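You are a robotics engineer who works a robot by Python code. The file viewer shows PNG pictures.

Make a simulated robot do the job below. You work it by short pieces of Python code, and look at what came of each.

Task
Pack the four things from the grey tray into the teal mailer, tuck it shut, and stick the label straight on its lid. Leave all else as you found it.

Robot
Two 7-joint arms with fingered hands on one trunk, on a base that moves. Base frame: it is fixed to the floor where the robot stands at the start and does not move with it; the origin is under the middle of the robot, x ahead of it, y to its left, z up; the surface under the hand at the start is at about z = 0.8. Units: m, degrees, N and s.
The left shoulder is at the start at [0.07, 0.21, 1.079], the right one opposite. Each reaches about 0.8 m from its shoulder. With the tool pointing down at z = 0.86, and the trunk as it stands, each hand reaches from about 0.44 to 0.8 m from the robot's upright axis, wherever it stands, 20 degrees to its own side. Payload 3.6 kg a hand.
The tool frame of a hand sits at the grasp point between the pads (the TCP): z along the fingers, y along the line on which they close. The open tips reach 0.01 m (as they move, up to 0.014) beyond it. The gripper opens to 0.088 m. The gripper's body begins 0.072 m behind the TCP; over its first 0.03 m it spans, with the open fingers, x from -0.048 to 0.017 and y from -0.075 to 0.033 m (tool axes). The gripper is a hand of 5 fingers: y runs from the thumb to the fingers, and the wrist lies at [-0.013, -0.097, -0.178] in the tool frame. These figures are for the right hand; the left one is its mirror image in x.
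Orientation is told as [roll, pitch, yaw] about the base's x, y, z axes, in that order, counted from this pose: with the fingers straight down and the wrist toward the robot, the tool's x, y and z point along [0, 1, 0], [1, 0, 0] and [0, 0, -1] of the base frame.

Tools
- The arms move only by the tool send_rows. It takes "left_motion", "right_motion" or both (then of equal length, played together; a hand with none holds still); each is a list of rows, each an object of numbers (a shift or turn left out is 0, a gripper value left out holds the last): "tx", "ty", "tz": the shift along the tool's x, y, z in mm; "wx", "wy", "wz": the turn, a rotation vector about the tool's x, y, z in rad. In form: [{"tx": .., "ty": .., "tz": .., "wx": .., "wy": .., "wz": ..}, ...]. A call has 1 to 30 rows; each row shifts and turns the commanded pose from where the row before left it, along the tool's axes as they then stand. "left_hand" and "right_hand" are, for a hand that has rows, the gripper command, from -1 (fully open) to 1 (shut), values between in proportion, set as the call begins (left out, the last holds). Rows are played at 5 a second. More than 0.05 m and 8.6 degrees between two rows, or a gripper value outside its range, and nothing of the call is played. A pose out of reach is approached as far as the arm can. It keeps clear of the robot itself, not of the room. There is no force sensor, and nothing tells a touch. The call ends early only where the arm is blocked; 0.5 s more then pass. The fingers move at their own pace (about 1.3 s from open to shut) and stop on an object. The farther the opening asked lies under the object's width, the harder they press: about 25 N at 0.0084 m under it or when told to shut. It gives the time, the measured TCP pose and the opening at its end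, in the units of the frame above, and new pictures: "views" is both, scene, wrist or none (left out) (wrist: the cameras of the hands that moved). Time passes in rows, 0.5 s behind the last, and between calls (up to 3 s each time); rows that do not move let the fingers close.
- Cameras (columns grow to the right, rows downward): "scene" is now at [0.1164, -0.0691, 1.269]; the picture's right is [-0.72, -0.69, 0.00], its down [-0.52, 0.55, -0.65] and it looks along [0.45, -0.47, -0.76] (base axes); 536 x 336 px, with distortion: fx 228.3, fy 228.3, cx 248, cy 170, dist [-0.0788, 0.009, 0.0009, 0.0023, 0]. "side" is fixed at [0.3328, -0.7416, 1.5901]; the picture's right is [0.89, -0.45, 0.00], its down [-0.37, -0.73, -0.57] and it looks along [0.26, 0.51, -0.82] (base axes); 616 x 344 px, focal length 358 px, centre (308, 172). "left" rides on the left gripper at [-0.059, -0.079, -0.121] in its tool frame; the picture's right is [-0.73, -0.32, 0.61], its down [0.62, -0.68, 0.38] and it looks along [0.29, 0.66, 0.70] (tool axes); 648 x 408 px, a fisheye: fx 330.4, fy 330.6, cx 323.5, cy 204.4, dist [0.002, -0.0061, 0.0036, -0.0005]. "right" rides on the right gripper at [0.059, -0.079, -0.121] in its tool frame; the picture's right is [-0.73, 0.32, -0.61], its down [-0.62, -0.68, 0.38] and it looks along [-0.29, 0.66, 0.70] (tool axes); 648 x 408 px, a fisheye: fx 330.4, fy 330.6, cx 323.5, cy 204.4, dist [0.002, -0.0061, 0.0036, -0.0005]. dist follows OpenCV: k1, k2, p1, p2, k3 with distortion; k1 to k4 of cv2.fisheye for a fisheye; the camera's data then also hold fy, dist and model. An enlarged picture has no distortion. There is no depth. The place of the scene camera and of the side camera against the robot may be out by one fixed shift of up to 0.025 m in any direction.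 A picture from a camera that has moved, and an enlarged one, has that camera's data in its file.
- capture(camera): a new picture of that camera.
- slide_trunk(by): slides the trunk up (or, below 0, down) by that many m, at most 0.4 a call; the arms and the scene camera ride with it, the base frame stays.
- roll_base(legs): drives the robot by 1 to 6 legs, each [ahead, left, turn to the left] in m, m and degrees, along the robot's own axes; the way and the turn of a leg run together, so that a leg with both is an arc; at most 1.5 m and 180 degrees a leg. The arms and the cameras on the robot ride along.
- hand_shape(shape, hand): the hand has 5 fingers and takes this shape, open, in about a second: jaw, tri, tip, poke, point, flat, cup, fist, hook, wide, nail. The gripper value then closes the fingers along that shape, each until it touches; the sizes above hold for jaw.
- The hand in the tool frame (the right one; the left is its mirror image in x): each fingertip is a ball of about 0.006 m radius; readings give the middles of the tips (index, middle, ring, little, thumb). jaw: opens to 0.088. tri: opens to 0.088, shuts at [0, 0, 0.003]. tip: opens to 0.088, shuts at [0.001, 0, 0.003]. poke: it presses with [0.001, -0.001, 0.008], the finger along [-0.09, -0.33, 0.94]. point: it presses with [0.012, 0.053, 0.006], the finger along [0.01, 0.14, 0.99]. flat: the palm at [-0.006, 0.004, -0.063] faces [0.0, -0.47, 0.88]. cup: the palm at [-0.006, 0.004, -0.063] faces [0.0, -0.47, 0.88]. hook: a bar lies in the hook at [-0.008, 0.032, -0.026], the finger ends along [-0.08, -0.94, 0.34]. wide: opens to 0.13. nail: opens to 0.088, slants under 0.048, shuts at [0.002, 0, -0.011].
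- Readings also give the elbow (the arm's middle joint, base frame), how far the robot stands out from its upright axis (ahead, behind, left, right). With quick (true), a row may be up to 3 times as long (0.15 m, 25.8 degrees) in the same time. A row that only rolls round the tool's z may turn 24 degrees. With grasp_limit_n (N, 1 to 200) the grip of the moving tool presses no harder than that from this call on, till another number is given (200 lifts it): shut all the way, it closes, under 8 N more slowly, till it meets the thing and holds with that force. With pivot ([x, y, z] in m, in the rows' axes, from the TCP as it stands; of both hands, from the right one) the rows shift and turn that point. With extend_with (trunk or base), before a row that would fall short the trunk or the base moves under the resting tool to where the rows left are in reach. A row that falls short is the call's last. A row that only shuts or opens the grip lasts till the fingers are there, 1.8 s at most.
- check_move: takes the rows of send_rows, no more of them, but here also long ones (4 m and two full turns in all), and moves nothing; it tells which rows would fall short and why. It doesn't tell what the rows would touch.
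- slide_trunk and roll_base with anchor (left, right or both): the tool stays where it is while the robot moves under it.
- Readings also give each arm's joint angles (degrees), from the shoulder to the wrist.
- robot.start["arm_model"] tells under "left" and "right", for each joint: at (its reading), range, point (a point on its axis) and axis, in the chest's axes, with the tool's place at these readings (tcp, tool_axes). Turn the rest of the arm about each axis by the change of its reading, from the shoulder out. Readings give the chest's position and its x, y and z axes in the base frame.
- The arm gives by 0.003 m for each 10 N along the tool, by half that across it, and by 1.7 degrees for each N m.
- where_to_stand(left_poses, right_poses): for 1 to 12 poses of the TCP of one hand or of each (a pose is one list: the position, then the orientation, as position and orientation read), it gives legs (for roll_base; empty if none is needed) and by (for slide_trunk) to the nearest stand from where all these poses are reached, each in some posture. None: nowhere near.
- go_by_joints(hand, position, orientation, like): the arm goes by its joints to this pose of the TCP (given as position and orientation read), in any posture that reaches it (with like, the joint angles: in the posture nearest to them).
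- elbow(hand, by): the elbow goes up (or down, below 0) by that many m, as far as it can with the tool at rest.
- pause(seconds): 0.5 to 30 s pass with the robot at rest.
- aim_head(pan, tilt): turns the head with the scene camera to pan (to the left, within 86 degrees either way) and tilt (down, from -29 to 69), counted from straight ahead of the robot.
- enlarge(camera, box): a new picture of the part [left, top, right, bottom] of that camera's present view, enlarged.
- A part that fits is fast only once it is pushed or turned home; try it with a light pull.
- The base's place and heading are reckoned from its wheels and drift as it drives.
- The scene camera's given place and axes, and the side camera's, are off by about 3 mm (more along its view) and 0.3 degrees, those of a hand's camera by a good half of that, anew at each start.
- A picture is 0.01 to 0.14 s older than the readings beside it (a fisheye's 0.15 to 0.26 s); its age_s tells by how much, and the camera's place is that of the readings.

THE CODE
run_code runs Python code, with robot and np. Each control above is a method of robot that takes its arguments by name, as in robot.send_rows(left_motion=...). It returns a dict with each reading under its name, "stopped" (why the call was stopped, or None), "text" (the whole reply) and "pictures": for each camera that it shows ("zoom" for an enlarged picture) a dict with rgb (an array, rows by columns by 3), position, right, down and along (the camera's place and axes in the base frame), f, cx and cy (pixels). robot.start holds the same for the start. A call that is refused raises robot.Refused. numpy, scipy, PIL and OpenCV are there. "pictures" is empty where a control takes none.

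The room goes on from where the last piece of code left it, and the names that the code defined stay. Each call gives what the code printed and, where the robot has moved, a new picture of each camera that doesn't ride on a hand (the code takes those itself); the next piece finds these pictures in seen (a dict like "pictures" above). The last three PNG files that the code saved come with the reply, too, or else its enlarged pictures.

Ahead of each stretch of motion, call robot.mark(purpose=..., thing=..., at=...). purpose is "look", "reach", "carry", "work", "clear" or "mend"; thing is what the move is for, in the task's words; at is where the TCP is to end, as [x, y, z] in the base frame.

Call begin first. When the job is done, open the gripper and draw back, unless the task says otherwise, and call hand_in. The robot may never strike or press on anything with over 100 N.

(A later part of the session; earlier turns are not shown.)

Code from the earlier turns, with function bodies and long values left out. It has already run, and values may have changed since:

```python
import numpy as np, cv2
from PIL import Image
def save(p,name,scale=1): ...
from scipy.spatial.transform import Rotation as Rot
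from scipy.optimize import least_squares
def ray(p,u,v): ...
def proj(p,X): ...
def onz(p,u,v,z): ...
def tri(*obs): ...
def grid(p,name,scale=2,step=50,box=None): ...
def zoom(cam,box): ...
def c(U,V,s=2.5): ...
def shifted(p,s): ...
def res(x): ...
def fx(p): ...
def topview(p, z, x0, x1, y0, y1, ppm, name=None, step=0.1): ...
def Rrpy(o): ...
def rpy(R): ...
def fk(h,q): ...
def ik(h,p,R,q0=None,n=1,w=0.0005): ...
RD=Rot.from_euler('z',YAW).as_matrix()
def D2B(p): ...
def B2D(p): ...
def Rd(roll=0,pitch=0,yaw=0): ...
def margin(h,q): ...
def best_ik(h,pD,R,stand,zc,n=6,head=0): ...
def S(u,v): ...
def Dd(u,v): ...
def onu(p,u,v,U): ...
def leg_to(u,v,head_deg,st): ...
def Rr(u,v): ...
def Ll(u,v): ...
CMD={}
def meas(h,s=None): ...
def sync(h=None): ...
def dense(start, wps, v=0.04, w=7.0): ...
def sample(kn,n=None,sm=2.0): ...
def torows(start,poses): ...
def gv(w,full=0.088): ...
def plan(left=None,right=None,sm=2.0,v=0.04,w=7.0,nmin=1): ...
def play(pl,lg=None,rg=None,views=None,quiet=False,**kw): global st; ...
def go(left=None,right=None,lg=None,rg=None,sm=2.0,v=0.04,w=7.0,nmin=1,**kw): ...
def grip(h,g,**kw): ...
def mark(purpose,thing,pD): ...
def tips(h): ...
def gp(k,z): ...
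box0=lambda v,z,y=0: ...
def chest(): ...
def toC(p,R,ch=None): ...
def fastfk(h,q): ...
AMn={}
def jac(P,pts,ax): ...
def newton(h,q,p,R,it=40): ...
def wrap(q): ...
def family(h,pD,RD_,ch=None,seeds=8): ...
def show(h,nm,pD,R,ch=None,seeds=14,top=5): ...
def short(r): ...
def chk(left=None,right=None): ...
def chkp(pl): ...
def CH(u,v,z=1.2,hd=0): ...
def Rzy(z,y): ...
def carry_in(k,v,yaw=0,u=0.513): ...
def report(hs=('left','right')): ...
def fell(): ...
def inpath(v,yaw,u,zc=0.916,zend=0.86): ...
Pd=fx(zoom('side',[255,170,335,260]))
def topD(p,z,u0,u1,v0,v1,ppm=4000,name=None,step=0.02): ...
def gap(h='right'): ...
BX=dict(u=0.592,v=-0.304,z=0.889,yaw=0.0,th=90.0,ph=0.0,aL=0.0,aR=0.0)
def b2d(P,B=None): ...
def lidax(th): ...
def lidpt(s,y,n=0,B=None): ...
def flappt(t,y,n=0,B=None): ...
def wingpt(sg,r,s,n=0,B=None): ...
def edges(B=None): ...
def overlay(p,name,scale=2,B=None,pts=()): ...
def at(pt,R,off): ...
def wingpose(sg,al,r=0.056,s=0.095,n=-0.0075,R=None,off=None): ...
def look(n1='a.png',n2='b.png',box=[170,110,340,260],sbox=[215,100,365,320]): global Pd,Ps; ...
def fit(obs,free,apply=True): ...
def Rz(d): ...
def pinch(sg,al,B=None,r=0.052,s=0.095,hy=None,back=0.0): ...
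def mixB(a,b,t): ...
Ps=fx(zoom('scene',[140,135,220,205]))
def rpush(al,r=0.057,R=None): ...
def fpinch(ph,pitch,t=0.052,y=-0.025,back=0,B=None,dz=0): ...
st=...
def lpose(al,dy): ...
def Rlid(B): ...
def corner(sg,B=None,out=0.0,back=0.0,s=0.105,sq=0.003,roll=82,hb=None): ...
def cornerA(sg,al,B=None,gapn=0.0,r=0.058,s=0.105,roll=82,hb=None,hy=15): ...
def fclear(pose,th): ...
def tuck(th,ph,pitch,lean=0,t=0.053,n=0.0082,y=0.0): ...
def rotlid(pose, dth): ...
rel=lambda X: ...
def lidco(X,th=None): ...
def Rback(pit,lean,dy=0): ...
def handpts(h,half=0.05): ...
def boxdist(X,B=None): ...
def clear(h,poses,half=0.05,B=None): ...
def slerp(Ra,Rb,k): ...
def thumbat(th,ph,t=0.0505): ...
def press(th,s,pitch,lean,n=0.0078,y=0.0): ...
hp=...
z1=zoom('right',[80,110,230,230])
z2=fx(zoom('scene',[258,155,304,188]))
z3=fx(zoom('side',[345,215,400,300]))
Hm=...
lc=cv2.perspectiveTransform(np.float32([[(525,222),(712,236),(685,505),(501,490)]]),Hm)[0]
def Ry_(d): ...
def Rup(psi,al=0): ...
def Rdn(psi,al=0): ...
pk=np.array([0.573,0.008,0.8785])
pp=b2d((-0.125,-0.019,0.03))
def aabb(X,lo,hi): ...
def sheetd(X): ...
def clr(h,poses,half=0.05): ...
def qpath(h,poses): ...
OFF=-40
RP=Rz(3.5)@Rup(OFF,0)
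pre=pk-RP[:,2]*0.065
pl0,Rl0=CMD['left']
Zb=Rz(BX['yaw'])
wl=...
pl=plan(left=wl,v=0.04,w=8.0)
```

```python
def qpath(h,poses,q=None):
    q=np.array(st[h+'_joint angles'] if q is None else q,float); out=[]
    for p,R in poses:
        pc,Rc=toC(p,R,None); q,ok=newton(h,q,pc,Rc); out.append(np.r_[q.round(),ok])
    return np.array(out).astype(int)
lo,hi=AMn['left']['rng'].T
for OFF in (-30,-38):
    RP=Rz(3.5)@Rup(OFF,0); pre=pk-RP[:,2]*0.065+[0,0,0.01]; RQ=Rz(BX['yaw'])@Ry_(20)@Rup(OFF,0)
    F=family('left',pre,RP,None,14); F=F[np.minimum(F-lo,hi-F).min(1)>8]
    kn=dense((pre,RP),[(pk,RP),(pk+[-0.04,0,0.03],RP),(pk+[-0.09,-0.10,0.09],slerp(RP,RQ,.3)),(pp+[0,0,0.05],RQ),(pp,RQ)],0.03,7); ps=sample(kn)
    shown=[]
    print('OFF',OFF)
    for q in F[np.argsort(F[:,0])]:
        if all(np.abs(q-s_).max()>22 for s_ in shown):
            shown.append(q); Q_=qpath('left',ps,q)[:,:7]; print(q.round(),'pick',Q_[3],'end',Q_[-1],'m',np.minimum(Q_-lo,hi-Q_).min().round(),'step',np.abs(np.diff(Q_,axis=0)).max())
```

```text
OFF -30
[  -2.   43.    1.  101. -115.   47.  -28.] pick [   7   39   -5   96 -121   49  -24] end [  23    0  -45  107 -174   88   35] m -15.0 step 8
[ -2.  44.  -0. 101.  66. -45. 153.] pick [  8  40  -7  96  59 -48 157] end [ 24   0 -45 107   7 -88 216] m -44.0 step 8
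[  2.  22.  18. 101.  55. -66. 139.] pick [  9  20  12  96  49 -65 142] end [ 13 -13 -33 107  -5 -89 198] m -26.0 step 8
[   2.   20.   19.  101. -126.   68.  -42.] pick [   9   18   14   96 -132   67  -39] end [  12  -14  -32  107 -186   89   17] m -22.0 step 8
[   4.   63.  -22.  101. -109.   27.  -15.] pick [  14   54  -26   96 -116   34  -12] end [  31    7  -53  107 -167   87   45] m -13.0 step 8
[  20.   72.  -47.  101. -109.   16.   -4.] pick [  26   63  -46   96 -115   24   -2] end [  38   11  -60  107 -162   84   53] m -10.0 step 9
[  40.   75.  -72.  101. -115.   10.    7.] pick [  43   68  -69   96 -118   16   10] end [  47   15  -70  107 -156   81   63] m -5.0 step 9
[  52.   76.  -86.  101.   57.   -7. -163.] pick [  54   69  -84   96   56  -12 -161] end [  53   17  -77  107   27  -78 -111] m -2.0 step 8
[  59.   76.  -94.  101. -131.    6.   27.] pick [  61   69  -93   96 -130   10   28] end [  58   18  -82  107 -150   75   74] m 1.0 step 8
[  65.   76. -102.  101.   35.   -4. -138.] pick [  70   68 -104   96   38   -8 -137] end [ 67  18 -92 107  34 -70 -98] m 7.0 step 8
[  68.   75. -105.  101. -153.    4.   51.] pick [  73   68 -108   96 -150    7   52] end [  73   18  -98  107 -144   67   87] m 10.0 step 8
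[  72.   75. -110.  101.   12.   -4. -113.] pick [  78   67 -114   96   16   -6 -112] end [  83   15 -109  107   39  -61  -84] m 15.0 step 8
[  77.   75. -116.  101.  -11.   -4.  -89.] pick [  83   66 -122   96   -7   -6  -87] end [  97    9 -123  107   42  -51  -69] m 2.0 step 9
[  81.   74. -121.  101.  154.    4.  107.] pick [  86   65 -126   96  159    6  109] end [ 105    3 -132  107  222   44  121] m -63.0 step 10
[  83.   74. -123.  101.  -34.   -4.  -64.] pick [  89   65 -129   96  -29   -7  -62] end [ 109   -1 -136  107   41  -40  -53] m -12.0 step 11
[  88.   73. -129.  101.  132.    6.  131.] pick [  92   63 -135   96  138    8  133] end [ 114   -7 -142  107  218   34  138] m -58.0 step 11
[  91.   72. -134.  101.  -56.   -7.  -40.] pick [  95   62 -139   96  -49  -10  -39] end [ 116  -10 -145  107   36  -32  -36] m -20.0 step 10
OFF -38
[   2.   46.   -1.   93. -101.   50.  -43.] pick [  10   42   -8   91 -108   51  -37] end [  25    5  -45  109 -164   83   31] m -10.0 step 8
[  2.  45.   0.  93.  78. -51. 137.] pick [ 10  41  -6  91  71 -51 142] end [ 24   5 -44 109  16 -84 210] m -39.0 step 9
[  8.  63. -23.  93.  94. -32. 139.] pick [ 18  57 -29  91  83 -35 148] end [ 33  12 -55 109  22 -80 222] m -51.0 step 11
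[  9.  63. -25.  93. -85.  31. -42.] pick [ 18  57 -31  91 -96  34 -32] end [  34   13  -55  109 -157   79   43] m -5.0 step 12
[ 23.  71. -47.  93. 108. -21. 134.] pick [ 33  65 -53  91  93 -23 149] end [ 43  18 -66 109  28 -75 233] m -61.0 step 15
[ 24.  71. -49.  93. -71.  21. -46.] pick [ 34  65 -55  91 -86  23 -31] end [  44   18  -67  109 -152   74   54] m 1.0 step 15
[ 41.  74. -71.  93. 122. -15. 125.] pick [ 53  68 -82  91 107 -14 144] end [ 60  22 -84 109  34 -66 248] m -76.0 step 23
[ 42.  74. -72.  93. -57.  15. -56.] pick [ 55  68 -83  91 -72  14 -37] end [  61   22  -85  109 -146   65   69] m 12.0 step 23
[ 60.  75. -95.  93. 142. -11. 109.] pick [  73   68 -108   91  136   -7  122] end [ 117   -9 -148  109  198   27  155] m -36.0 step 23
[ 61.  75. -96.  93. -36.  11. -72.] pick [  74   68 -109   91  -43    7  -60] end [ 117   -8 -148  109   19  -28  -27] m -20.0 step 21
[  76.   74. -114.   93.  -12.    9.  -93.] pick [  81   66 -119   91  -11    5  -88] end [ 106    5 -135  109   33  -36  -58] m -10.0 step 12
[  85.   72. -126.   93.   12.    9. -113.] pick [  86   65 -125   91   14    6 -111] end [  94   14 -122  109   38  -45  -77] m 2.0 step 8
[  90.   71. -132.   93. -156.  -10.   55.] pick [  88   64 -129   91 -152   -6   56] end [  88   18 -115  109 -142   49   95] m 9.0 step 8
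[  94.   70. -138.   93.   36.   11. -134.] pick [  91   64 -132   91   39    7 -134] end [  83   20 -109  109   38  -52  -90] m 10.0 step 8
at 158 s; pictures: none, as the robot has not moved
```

```python
o_,A_=chest(); print(o_)
def qpath(h,poses,q=None,ch=None):
    q=np.array(st[h+'_joint angles'] if q is None else q,float); out=[]
    for p,R in poses:
        pc,Rc=toC(p,R,ch); q,ok=newton(h,q,pc,Rc); out.append(np.r_[q.round(),ok])
    return np.array(out).astype(int)
import time; t0=time.time()
for sh in [(0,0,0.08),(0,0,0.15),(-0.08,0,0),(-0.06,-0.10,0.0)]:
  ch=(o_+np.array(sh),A_)
  for OFF in (-25,-40):
    RP=Rz(3.5)@Rup(OFF,0); pre=pk-RP[:,2]*0.065+[0,0,0.01]; RQ=Rz(BX['yaw'])@Ry_(20)@Rup(OFF,0)
    F=family('left',pre,RP,ch,10)
    if len(F)==0: print(sh,OFF,'none'); continue
    F=F[np.minimum(F-lo,hi-F).min(1)>8]
    kn=dense((pre,RP),[(pk,RP),(pk+[-0.04,0,0.03],RP),(pk+[-0.09,-0.10,0.09],slerp(RP,RQ,.3)),(pp+[0,0,0.05],RQ),(pp,RQ)],0.03,7); ps=sample(kn)
    shown=[]; res=[]
    for q in F[np.argsort(F[:,0])]:
        if all(np.abs(q-s_).max()>20 for s_ in shown):
            shown.append(q); Q_=qpath('left',ps,q,ch)
            if Q_[:,7].all(): Q_=Q_[:,:7]; res.append((np.minimum(Q_-lo,hi-Q_).min(),q.round(),Q_[-1],np.abs(np.diff(Q_,axis=0)).max()))
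    print(sh,OFF,time.time()-t0)
    for r_ in sorted(res,key=lambda r:-r[0])[:3]: print('    ',*r_)
```

```text
[-0.0312 -0.3012  1.2033]
(0, 0, 0.08) -25 0.7896304130554199
     15.0 [ 43.  67. -86.  91. -28.  -8. -78.] [  71   12 -109   97   29  -62  -82] 8
     10.0 [  56.   66. -104.   91.  -48.  -12.  -53.] [  82    6 -123   97   34  -55  -69] 9
     9.0 [ 36.  66. -77.  91. -10.  -7. -99.] [ 59  14 -95  97  24 -68 -94] 8
(0, 0, 0.08) -40 1.618926763534546
     25.0 [  65.   64. -115.   78.   30.   18. -135.] [  58   21  -95  100   27  -52 -108] 9
     24.0 [  54.   65.  -98.   78.    7.   16. -118.] [  73   18 -113  100   28  -45  -89] 9
     10.0 [  74.   61. -128.   78. -134.  -21.   33.] [  47   21  -81  100 -154   57   60] 16
(0, 0, 0.15) -25 2.6141109466552734
     22.0 [ 22.  55. -62.  76. -65.  -0. -55.] [  67    7 -118   86   24  -53  -75] 19
     20.0 [ 22.  54. -62.  76. -44.  -0. -76.] [  60   10 -108   86   21  -56  -84] 12
     20.0 [ 38.  57. -88.  76. -83. -10. -25.] [  69    6 -119   86   25  -52  -74] 23
(0, 0, 0.15) -40 3.2575135231018066
     33.0 [  35.   54.  -76.   60.   -8.   23. -114.] [  63   15 -112   88   20  -39  -91] 11
     32.0 [  43.   54.  -91.   60.   12.   23. -127.] [  50   18  -94   88   21  -44 -110] 11
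     25.0 [  52.   54. -107.   60.   32.   25. -139.] [  36   17  -76   88   20  -49 -127] 11
(-0.08, 0, 0) -25 4.193588972091675
     22.0 [  76.   62. -111.   87.   29.   -6. -121.] [  83   11 -105   89   48  -56  -95] 8
     13.0 [  70.   63. -104.   87. -135.    7.   40.] [  72   12  -92   89 -139   64   76] 8
     13.0 [  80.   62. -117.   87.    9.   -5.  -99.] [  95    5 -122   89   54  -45  -84] 8
(-0.08, 0, 0) -40 5.0520782470703125
     24.0 [ 46.  59. -64.  71. -60.  30. -60.] [  66   19  -85   91 -134   53   56] 17
     12.0 [ 35.  55. -43.  71. -75.  37. -54.] [  52   16  -66   91 -141   64   43] 13
     4.0 [ 27.  47. -23.  71. -90.  47. -52.] [  41    9  -51   91 -149   71   32] 11
(-0.06, -0.1, 0.0) -25 5.842931032180786
     10.0 [ 41.  69. -64.  77. -61.  19. -48.] [  63   31  -82  105 -142   67   68] 20
     5.0 [  92.   65. -138.   77.   42.   14. -127.] [  94   26 -120  105   45  -48  -86] 9
     1.0 [ 28.  65. -44.  77. -75.  25. -42.] [  48   27  -63  105 -149   75   56] 15
(-0.06, -0.1, 0.0) -40 6.532459735870361
     31.0 [ 48.  62. -66.  55. -39.  43. -83.] [  70   38  -91  105 -131   47   56] 15
     19.0 [ 38.  58. -45.  55. -55.  47. -77.] [  53   35  -70  105 -134   58   44] 13
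     13.0 [ 59.  63. -87.  55. -22.  40. -90.] [  89   34 -116  105 -132   34   73] 19
at 158 s; pictures: none, as the robot has not moved
```

```python
ch=(o_+np.array([0,0,0.12]),A_)
for yw in (100.9,80,60,40):
    for uu in (-0.033,-0.125): show('right','pin yaw %d u %.3f'%(yw,uu),b2d((uu,-0.02,0.009)),Rd(0,0,yw),ch=ch,top=2)
OFF=-40; RP=Rz(3.5)@Rup(OFF,0); pre=pk-RP[:,2]*0.065+[0,0,0.012]; RQ=Rz(BX['yaw'])@Ry_(20)@Rup(OFF,0)
F=family('left',pre,RP,ch,10); F=F[np.minimum(F-lo,hi-F).min(1)>8]
kn=dense((pre,RP),[(pk,RP),(pk+[-0.04,0,0.03],RP),(pk+[-0.09,-0.10,0.09],slerp(RP,RQ,.3)),(pp+[0,0,0.05],RQ),(pp,RQ)],0.03,7); ps=sample(kn)
shown=[]
for q in F[np.argsort(F[:,0])]:
    if all(np.abs(q-s_).max()>14 for s_ in shown):
        shown.append(q); Q_=qpath('left',ps,q,ch)[:,:7]; m_=np.minimum(Q_-lo,hi-Q_).min()
        if m_>10: print(q.round(),'end',Q_[-1],'m',m_,'step',np.abs(np.diff(Q_,axis=0)).max())
def jposes(h,qa,qb,ch,n=16):
    out=[]
    for k in np.linspace(0,1,n):
        P_,Q_,_,_=fastfk(h,np.array(qa)*(1-k)+np.array(qb)*k); out.append((ch[0]+ch[1]@P_,ch[1]@Q_))
    return out
qb=F[np.abs(F-[45,58,-88,68,5,20,-118]).max(1).argmin()]; print(qb.round())
jp=jposes('left',st['left_joint angles'],qb,ch); print(np.array([p for p,R in jp]).round(3).T); print(clr('left',jp))
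```

```text
pin yaw 100 u -0.033 out of reach
pin yaw 100 u -0.125 66
   m 36 [  72.   26. -110.   69.  -52.   45.   97.] elb [ 0.31 -0.62  1.23]
   m 35 [  71.   27. -107.   69.  126.  -46.  -81.] elb [ 0.31 -0.62  1.22]
pin yaw 80 u -0.033 96
   m 37 [  70.   14. -106.   44.  -48.   43.  106.] elb [ 0.32 -0.56  1.21]
   m 36 [  68.   15. -101.   44.  127.  -45.  -73.] elb [ 0.32 -0.56  1.21]
pin yaw 80 u -0.125 89
   m 45 [ 65.  33. -98.  80. 101. -35. -48.] elb [ 0.28 -0.66  1.2 ]
   m 40 [  69.   33. -104.   80.  -74.   32.  131.] elb [ 0.29 -0.65  1.22]
pin yaw 60 u -0.033 110
   m 44 [ 62.  22. -89.  59.  92. -36. -32.] elb [ 0.3  -0.6   1.19]
   m 30 [  75.   19. -115.   59.  -61.   24.  141.] elb [ 0.32 -0.59  1.23]
pin yaw 60 u -0.125 114
   m 50 [ 62.  37. -97.  89.  69. -30.  -3.] elb [ 0.27 -0.67  1.2 ]
   m 28 [ 35.  31. -55.  89.  57. -53. -20.] elb [ 0.21 -0.65  1.11]
pin yaw 40 u -0.033 87
   m 47 [ 62.  24. -90.  69.  60. -34.  15.] elb [ 0.29 -0.61  1.18]
   m 29 [ 40.  16. -49.  69.  43. -52.  -6.] elb [ 0.25 -0.58  1.1 ]
pin yaw 40 u -0.125 91
   m 45 [  64.   36. -102.   95.   38.  -35.   44.] elb [ 0.27 -0.67  1.2 ]
   m 28 [ 33.  32. -58.  95.  37. -53.  12.] elb [ 0.2  -0.65  1.1 ]
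[  33.   59.  -71.   69.  -21.   20. -102.] end [  78   11 -127   93   20  -37  -72] m 15.0 step 14
[  41.   60.  -83.   69.   -4.   19. -114.] end [  68   16 -113   93   23  -41  -89] m 29.0 step 10
[  48.   60.  -96.   69.   13.   19. -125.] end [  57   19  -99   93   24  -46 -104] m 31.0 step 10
[  56.   59. -108.   69.   30.   21. -137.] end [  46   20  -84   93   23  -50 -118] m 25.0 step 10
[  44.   60.  -88.   69.    3.   19. -118.]
[[ 0.596  0.612  0.627  0.638  0.647  0.653  0.655  0.655  0.652  0.645  0.634  0.62   0.602  0.579  0.552  0.521]
 [-0.272 -0.234 -0.195 -0.158 -0.122 -0.089 -0.059 -0.034 -0.013  0.003  0.016  0.025  0.032  0.038  0.042  0.047]
 [ 0.979  0.958  0.943  0.932  0.925  0.922  0.921  0.922  0.923  0.924  0.924  0.921  0.917  0.91   0.901  0.89 ]]
[[ 72  69  65  69  66  77  98 118 128 139 151 165 182 197 214 232]
 [182 140 102  70  52  52  39  10  -3  -6 -13 -19 -22 -28  -4  27]
 [142 119 101  87  78  72  69  70  73  79  87  97 110 125 143 165]
 [152 137 123 106  93  84  77  73  70  67  60  54  46  39  30  21]]
at 158 s; pictures: none, as the robot has not moved
```

```python
ch=(o_+np.array([0,0,0.12]),A_)
for e_,al in (((0.48,0.06,0.985),0),((0.48,0.05,0.97),-8),((0.47,0.03,0.98),0)):
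    RE=Rz(3.5)@Rup(OFF,al)
    F=family('left',np.array(e_),RE,ch,10); F=F[np.minimum(F-lo,hi-F).min(1)>8]
    best=[]
    for q in F[::2]:
        if abs(q[4])>100: continue
        ps=sample(dense((np.array(e_),RE),[(pre,RP),(pk,RP)],0.02,7)); Q_=qpath('left',ps,q,ch)[:,:7]
        best.append((np.abs(Q_[-1]-[52,55,-95,66,0,20,-113]).max(),q,Q_))
    best.sort(key=lambda b:b[0]); _,qb,Q_=best[0]
    print(e_,al,qb.round(),'->',Q_[-1],'step',np.abs(np.diff(Q_,axis=0)).max())
    jp=jposes('left',st['left_joint angles'],qb,ch); print(np.array([p for p,R in jp]).round(3).T[:,::3]); print(clr('left',jp).min(1))
```

```text
(0.48, 0.06, 0.985) 0 [  63.   78. -104.   94.   -1.   13. -110.] -> [  51   48  -97   57    8   20 -118] step 5
[[ 0.596  0.645  0.662  0.641  0.58   0.48 ]
 [-0.272 -0.146 -0.045  0.017  0.047  0.06 ]
 [ 0.979  0.966  0.987  1.007  1.007  0.985]]
[ 72  63  95 116]
(0.48, 0.05, 0.97) -8 [  35.   74.  -78.   89.   17.   18. -133.] -> [  51   48  -96   57    6   20 -116] step 5
[[ 0.596  0.631  0.637  0.614  0.563  0.48 ]
 [-0.272 -0.152 -0.049  0.017  0.046  0.05 ]
 [ 0.979  0.941  0.937  0.952  0.966  0.97 ]]
[68 21 95 94]
(0.47, 0.03, 0.98) 0 [  57.   78. -100.   99.    1.    7. -112.] -> [  50   48  -94   57    4   20 -115] step 6
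[[ 0.596  0.637  0.648  0.625  0.565  0.47 ]
 [-0.272 -0.153 -0.058 -0.002  0.023  0.03 ]
 [ 0.979  0.962  0.975  0.992  0.994  0.98 ]]
[ 72  55 102 111]
at 158 s; pictures: none, as the robot has not moved
```

```python
mark('clear','teal mailer',CMD['right'][0]+[0,0,0.12])
st=robot.slide_trunk(by=0.12); sync(); report()
e_=np.array([0.48,0.06,0.985])
mark('reach','label',pk)
st=robot.go_by_joints(hand='left',position=[float(a) for a in D2B(e_)],orientation=[float(a) for a in rpy(RD@RP)],like=[63,78,-104,94,-1,13,-110]); print(st['stopped'])
st=robot.hand_shape(shape='tri',hand='left'); sync(); report()
pL=robot.capture(camera='left')['pictures']['left']; save(pL,'c.png',2)
Ps=fx(zoom('scene',[110,150,340,290])); overlay(Ps,'a.png',2.5)
Pd=fx(zoom('side',[250,80,350,170])); save(Pd,'b.png',2.2)
```

```text
left p [ 0.5975 -0.2719  0.9779] rpy [ 12.1 -12.3 -81.8] err mm [0. 0. 0.] deg [0. 0. 0.] w 0.0879 q [53.8, 17.9, -54.9, 58.0, 88.4, -51.9, -69.1] elb [ 0.289 -0.017  1.159]
right p [ 0.4335 -0.3473  1.0128] rpy [  6.1 -10.    8.5] err mm [0. 0. 0.] deg [0. 0. 0.] w 0.0575 q [88.8, 33.3, -120.7, 123.8, 18.0, -66.3, 111.0] elb [ 0.308 -0.66   1.3  ]
t 160.1 stopped None chest z 1.3221
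solution.py:74: UserWarning: Gimbal lock detected. Setting third angle to zero since it is not possible to uniquely determine all angles.
None
left p [0.4809 0.0604 0.985 ] rpy [ 21.9  89.9 165.3] err mm [0. 0. 0.] deg [0. 0. 0.] w 0.0861 q [59.9, 78.7, -101.0, 94.3, -5.0, 13.1, -106.2] elb [0.113 0.204 1.269]
right p [ 0.4338 -0.3459  1.0133] rpy [  6.  -10.    8.5] err mm [0. 0. 0.] deg [0. 0. 0.] w 0.0575 q [88.9, 33.3, -120.7, 123.7, 18.2, -66.2, 110.9] elb [ 0.308 -0.655  1.301]
t 163.3 stopped None chest z 1.3207
at 163 s; pictures: scene, side, c.png, a.png, b.png
```

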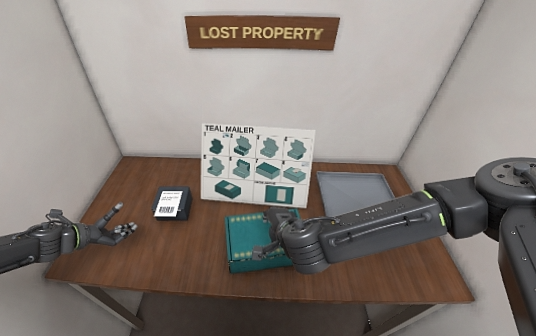

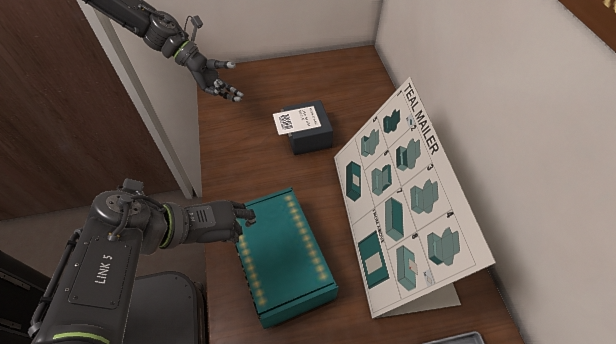

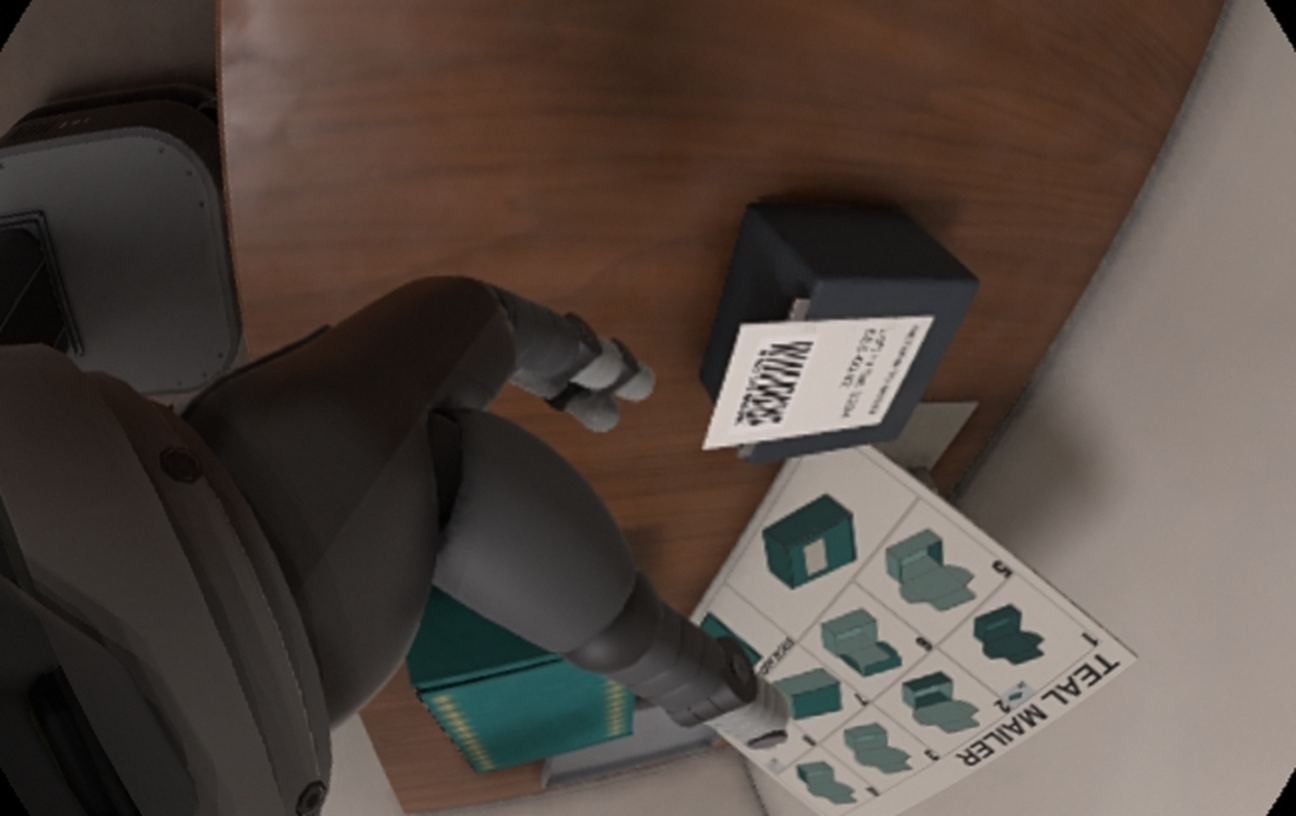

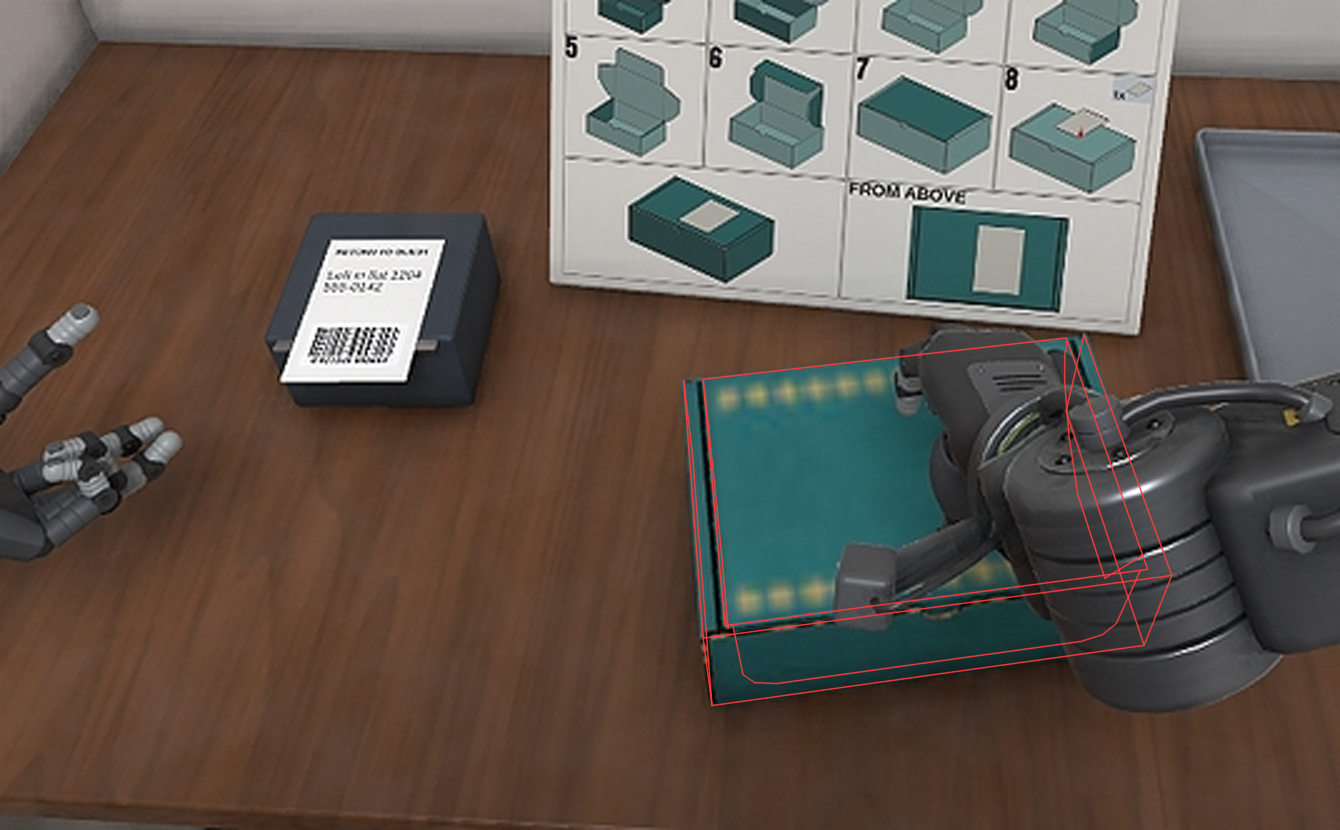

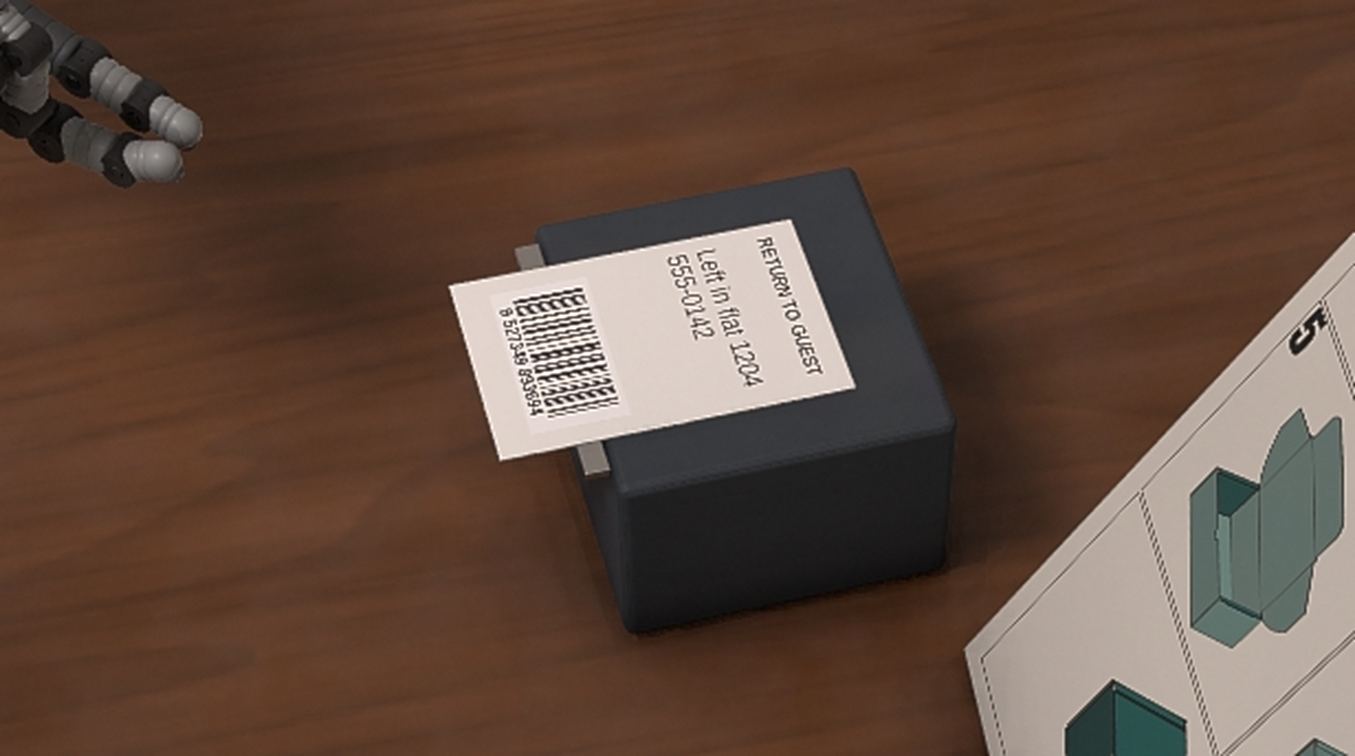

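```python
def tri2(obs):
    A=np.zeros((3,3)); b=np.zeros(3); rs=[]
    for p,sc,uv in obs:
        o,d=ray(p,*c(*uv,sc)); M=np.eye(3)-np.outer(d,d); A+=M; b+=M@o; rs.append((o,M))
    X=np.linalg.solve(A,b); return B2D(X),[round(float(np.linalg.norm(M@(X-o))*1000),1) for o,M in rs]
D_={'BL':((741,324),(449,286),(281,381)),'BR':((703,449),(500,461),(407,381)),'TL':((934,316),(791,219),(330,239)),'TR':((876,422),(855,388),(445,239))}
LB={}
for k,(a_,b_,c_) in D_.items():
    LB[k],e_=tri2([(pL,2,a_),(Pd,2.2,b_),(Ps,2.5,c_)]); print(k,LB[k].round(4),e_, tri2([(pL,2,a_),(Pd,2.2,b_)])[0].round(4), tri2([(pL,2,a_),(Ps,2.5,c_)])[0].round(4))
print('strip',tri2([(pL,2,(795,299)),(Pd,2.2,(515,248))]),tri2([(pL,2,(738,452)),(Pd,2.2,(588,475))]))
ax_=(LB['TL']+LB['TR']-LB['BL']-LB['BR'])/2; print(np.linalg.norm(ax_),np.degrees(np.arctan2(ax_[1],ax_[0])),np.linalg.norm(LB['BL']-LB['BR']))
```

```text
BL [0.5591 0.0424 0.8776] [2.1, 2.9, 1.6] [0.5586 0.0436 0.8783] [0.559  0.0413 0.8758]
BR [ 0.5641 -0.033   0.8766] [1.2, 2.5, 2.1] [ 0.5637 -0.0313  0.8773] [ 0.5647 -0.0345  0.8745]
TL [0.6728 0.0492 0.8775] [3.6, 3.2, 0.6] [0.6725 0.0494 0.8773] [0.6718 0.0483 0.8765]
TR [ 0.6771 -0.0268  0.8762] [4.2, 3.6, 1.7] [ 0.6762 -0.0257  0.8759] [ 0.6771 -0.0282  0.8743]
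strip (array([0.5818, 0.056 , 0.8774]), [2.9, 2.9]) (array([ 0.589 , -0.0401,  0.874 ]), [2.2, 2.2])
0.11352482519339298 3.2749874242415564 0.07562208685710266
at 163 s; pictures: none, as the robot has not moved
```

```python
Lyaw=3.4; Ln=(LB['BL']+LB['BR'])/2; Ln[2]=0.877
RP=Rz(Lyaw)@Rup(OFF,0); pk=Ln+Rz(Lyaw)@[0.010,0,0]; pre=pk-RP[:,2]*0.035
def Rpress(lean=12,dy=-4): return Rz(BX['yaw'])@Ry_(-lean)@Rd(0,0,90+dy)
for uu in (-0.03,-0.125): show('right','pin %.3f'%uu,b2d((uu,-0.02,0.009)),Rpress(),top=2)
sb=b2d((-0.04,-0.15,0.09))
wl=[(pre-RP[:,2]*0.03+[0,0,0.012],RP,0.025),(pre,RP,0.015)]
wr=[(sb,Rpress())]
pl=plan(left=wl,right=wr,w=8); print(len(pl['left'])); print(clr('left',pl['left'],0.025).min(1),clr('right',pl['right'],0.035).min(1)); print(qpath('right',pl['right'])[[0,5,-1]])
if chkp(pl):
    mark('reach','label',pk)
    play(pl,lg=gv(0.028),rg=gv(0.04),views='wrist'); hp=st['pictures']
    im=overlay(hp['left'],None,2,pts=list(LB.values())+list(tips('left')[[0,1,4]])); Image.fromarray(im).save('a.png')
    overlay(hp['right'],'b.png',2)
    print(np.array(st['left_fingertips']))
```

```text
pin -0.030 88
   m 38 [  71.   16. -108.   47.  -42.   42.   82.] elb [ 0.32 -0.57  1.21]
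   m 36 [ 68.  17. -99.  47. 127. -45. -94.] elb [ 0.32 -0.57  1.2 ]
pin -0.125 89
   m 47 [ 65.  35. -99.  83. -75.  34. 109.] elb [ 0.28 -0.66  1.2 ]
   m 46 [ 65.  35. -98.  83. 104. -34. -71.] elb [ 0.28 -0.66  1.2 ]
14
[207   4 150   8] [ 79 319 156 161]
[[  90   34 -121  123   18  -64  109    1]
 [ 100   39 -136  107   15  -18   82    1]
 [  94   25 -143   55    1   48   59    1]]
every row is in reach
rows 14
left p [0.5407 0.026  0.8765] rpy [ 21.2  89.9 164.6] err mm [-2.8 -0.1 -0.5] deg [ 0.   0.1 -0. ] w 0.0293 q [48.5, 55.1, -94.8, 65.4, 10.1, 18.4, -122.3] elb [0.187 0.145 1.186]
right p [ 0.5778 -0.4815  0.9787] rpy [-11.7  -0.7  97.4] err mm [ 0.5 -0.5  0.7] deg [-0.2  0.3  0.4] w 0.0387 q [91.3, 28.3, -133.5, 55.9, -12.3, 48.8, 66.1] elb [ 0.321 -0.636  1.303]
t 166.6 stopped None chest z 1.3182
[[-0.0067  0.0201  0.0026]
 [ 0.0079  0.02    0.0035]
 [ 0.0208 -0.0066 -0.0474]
 [ 0.0302 -0.0065 -0.0523]
 [-0.0001 -0.0208  0.002 ]]
at 167 s; pictures: scene, side, a.png, b.png
```

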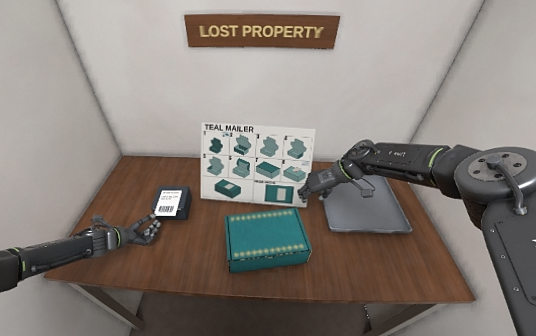

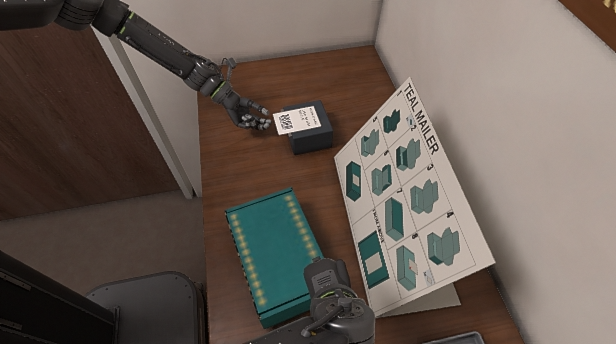

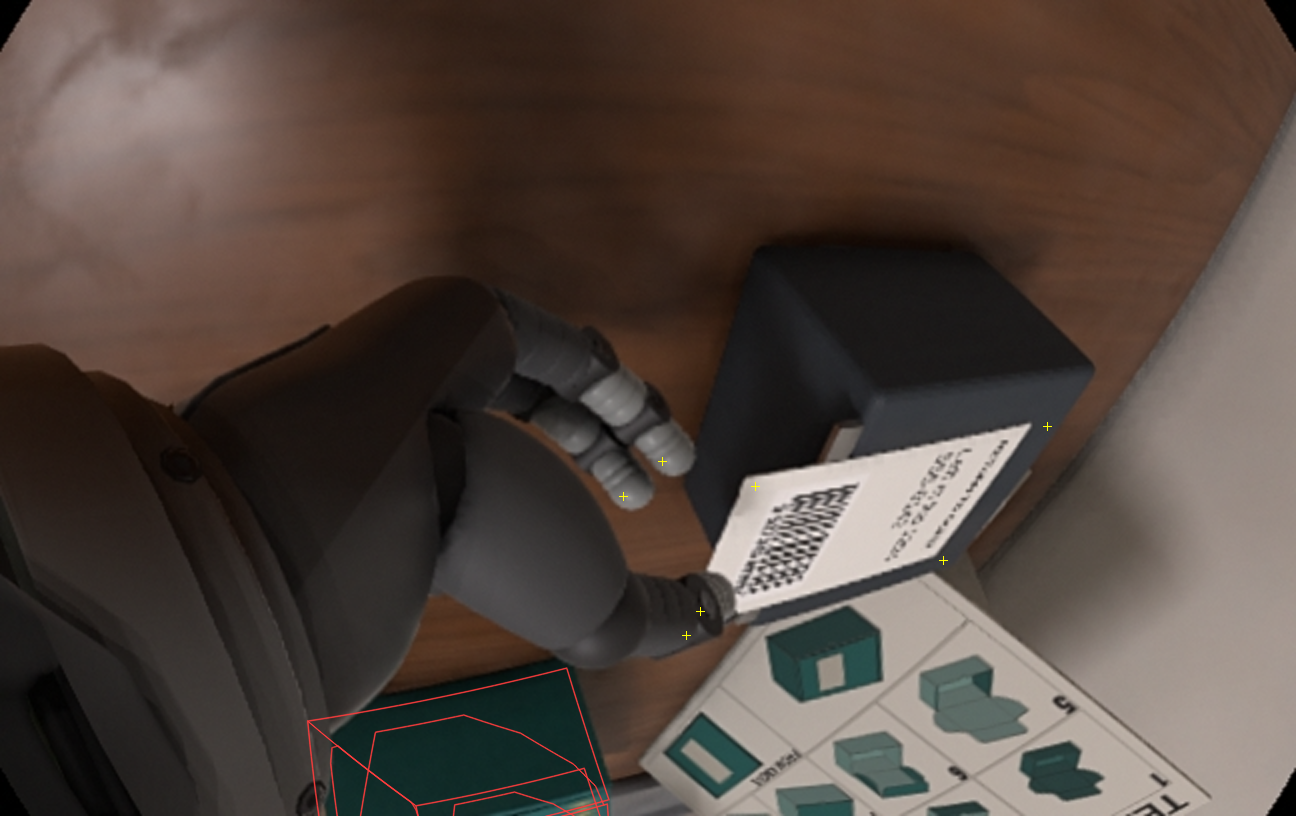

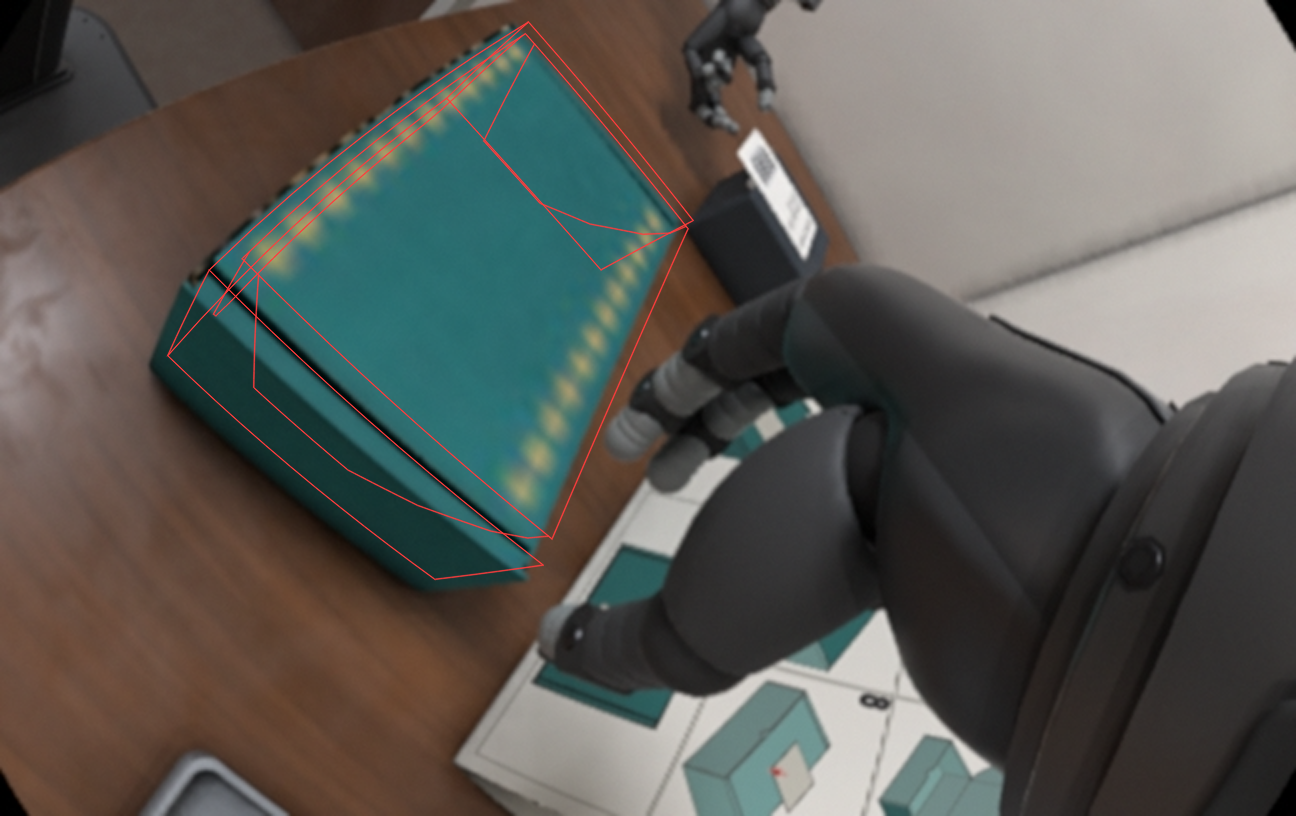

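```python
LLn,LW=0.1138,0.0757
def labpts(x):  # near-edge middle, yaw, pitch(down), roll
    R=Rz(x[3])@Ry_(x[4])@Rot.from_euler('x',x[5],degrees=True).as_matrix()
    return {k:np.array(x[:3])+R@np.array(v) for k,v in dict(BL=(0,LW/2,0),BR=(0,-LW/2,0),TL=(LLn,LW/2,0),TR=(LLn,-LW/2,0)).items()},R
def labfit(obs,x0,free=range(6)):
    free=list(free)
    def mk(y):
        x=np.array(x0,float); x[free]=y; return x
    def f(y):
        P_,_=labpts(mk(y)); out=[]
        for p,sc,d in obs:
            for k,uv in d.items():
                o,dd=ray(p,*c(*uv,sc)); X=D2B(P_[k])-o; out+=list(X-dd*(X@dd))
        return np.array(out)*1000
    s=least_squares(f,np.array(x0,float)[free],x_scale=np.array([.01,.01,.01,3,3,3])[free]); x=mk(s.x)
    print(x[:3].round(4),x[3:].round(1),np.linalg.norm(s.fun.reshape(-1,3),axis=1).round(1)); return x
x=labfit([(hp['left'],2,dict(BL=(745,477),TL=(1032,423),TR=(934,558)))],[*Ln,3.4,0,0],range(4))
x2=labfit([(pL,2,{k:v[0] for k,v in D_.items()})],[*Ln,3.4,0,0],range(4))
pm,Rm=meas('left'); print('label near edge from the measured TCP',(x[:3]-pm).round(4),'planned',(Ln-CMD['left'][0]).round(4))
zz=zoom('left',[270,180,530,330]); save(zz,'a.png',2)
```

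```text
[0.562  0.0015 0.8722] [2.9 0.  0. ] [0.1 0.4 0.4]
[0.5641 0.     0.8707] [3.2 0.  0. ] [0.2 0.9 0.8 1.3]
label near edge from the measured TCP [ 0.0213 -0.0245 -0.0043] planned [ 0.0181 -0.0215  0.    ]
at 167 s; pictures: a.png
```

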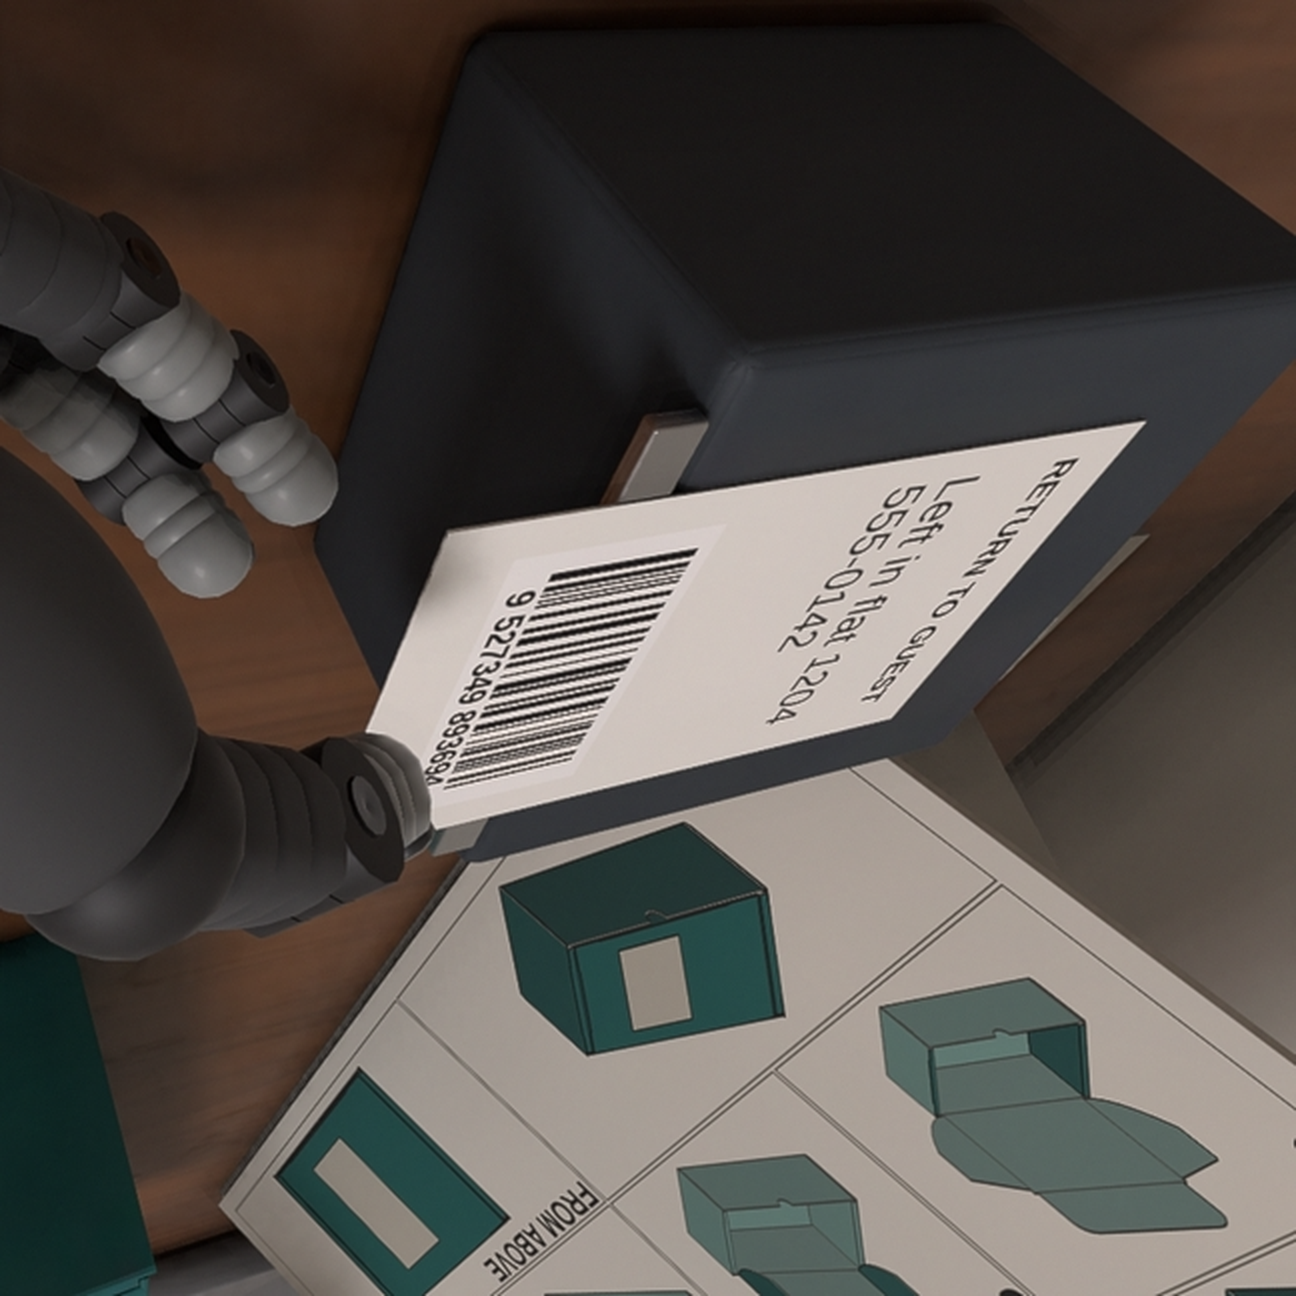

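```python
o2={'BL':(447,530),'TL':(1146,421),'TR':(889,719)}
for k in o2: print(k,tri2([(pL,2,D_[k][0]),(zz,2,o2[k])]), tri2([(Pd,2.2,D_[k][1]),(zz,2,o2[k])]), tri2([(Ps,2.5,D_[k][2]),(zz,2,o2[k])]))
print('strip',tri2([(pL,2,(795,299)),(zz,2,(650,427))]))
# where do the fingertip balls show against their readings?
for i,uv in ((0,(297,483)),(1,(211,556))):
    o,dd=ray(zz,*c(*uv,2)); X=D2B(tips('left')[i])-o; print(i,(meas('left')[1].T@RD.T@(dd*(X@dd)-X)*1000).round(1))
print(zz['position'],hp['left']['position'],st['left_position'])
```

```text
BL (array([0.5605, 0.0391, 0.8724]), [0.1, 0.1]) (array([0.5588, 0.0448, 0.8771]), [2.2, 2.2]) (array([0.5596, 0.0417, 0.8749]), [0.9, 0.9])
TL (array([0.6746, 0.045 , 0.8719]), [0.6, 0.6]) (array([0.6725, 0.0489, 0.8764]), [4.2, 4.2]) (array([0.6719, 0.0478, 0.8756]), [2.8, 2.8])
TR (array([ 0.6747, -0.0278,  0.8733]), [0.4, 0.4]) (array([ 0.6767, -0.0254,  0.8755]), [3.5, 3.5]) (array([ 0.6779, -0.0283,  0.8741]), [2.2, 2.2])
strip (array([0.5843, 0.0511, 0.8704]), [0.0, 0.0])
0 [-3.4 -0.3  1.6]
1 [-3.   0.   1.5]
[0.5014 0.0175 0.9564] [0.5014 0.0175 0.9564] [0.529, -0.1148, 0.8765]
at 167 s; pictures: none, as the robot has not moved
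```

```python
pm,Rm=meas('left'); tgt=np.array([0.5700,0.0016,0.874]); pk=CMD['left'][0]+(tgt-pm); print(pk)
pl=plan(left=[(pk,RP,0.012)],sm=1.5)
mark('reach','label',pk)
play(pl,views='wrist'); h0=st['pictures']['left']; save(h0,'b.png',2)
x=None
```

```text
[0.5728 0.0017 0.8745]
rows 5
left p [0.5712 0.0019 0.8743] rpy [ 21.9  89.8 165.4] err mm [-1.6  0.2 -0.2] deg [0.1 0.2 0.1] w 0.0293 q [51.5, 48.9, -97.0, 59.7, 8.7, 17.9, -118.5] elb [0.211 0.121 1.174]
t 168.0 stopped None chest z 1.3181
at 168 s; pictures: scene, side, b.png
```

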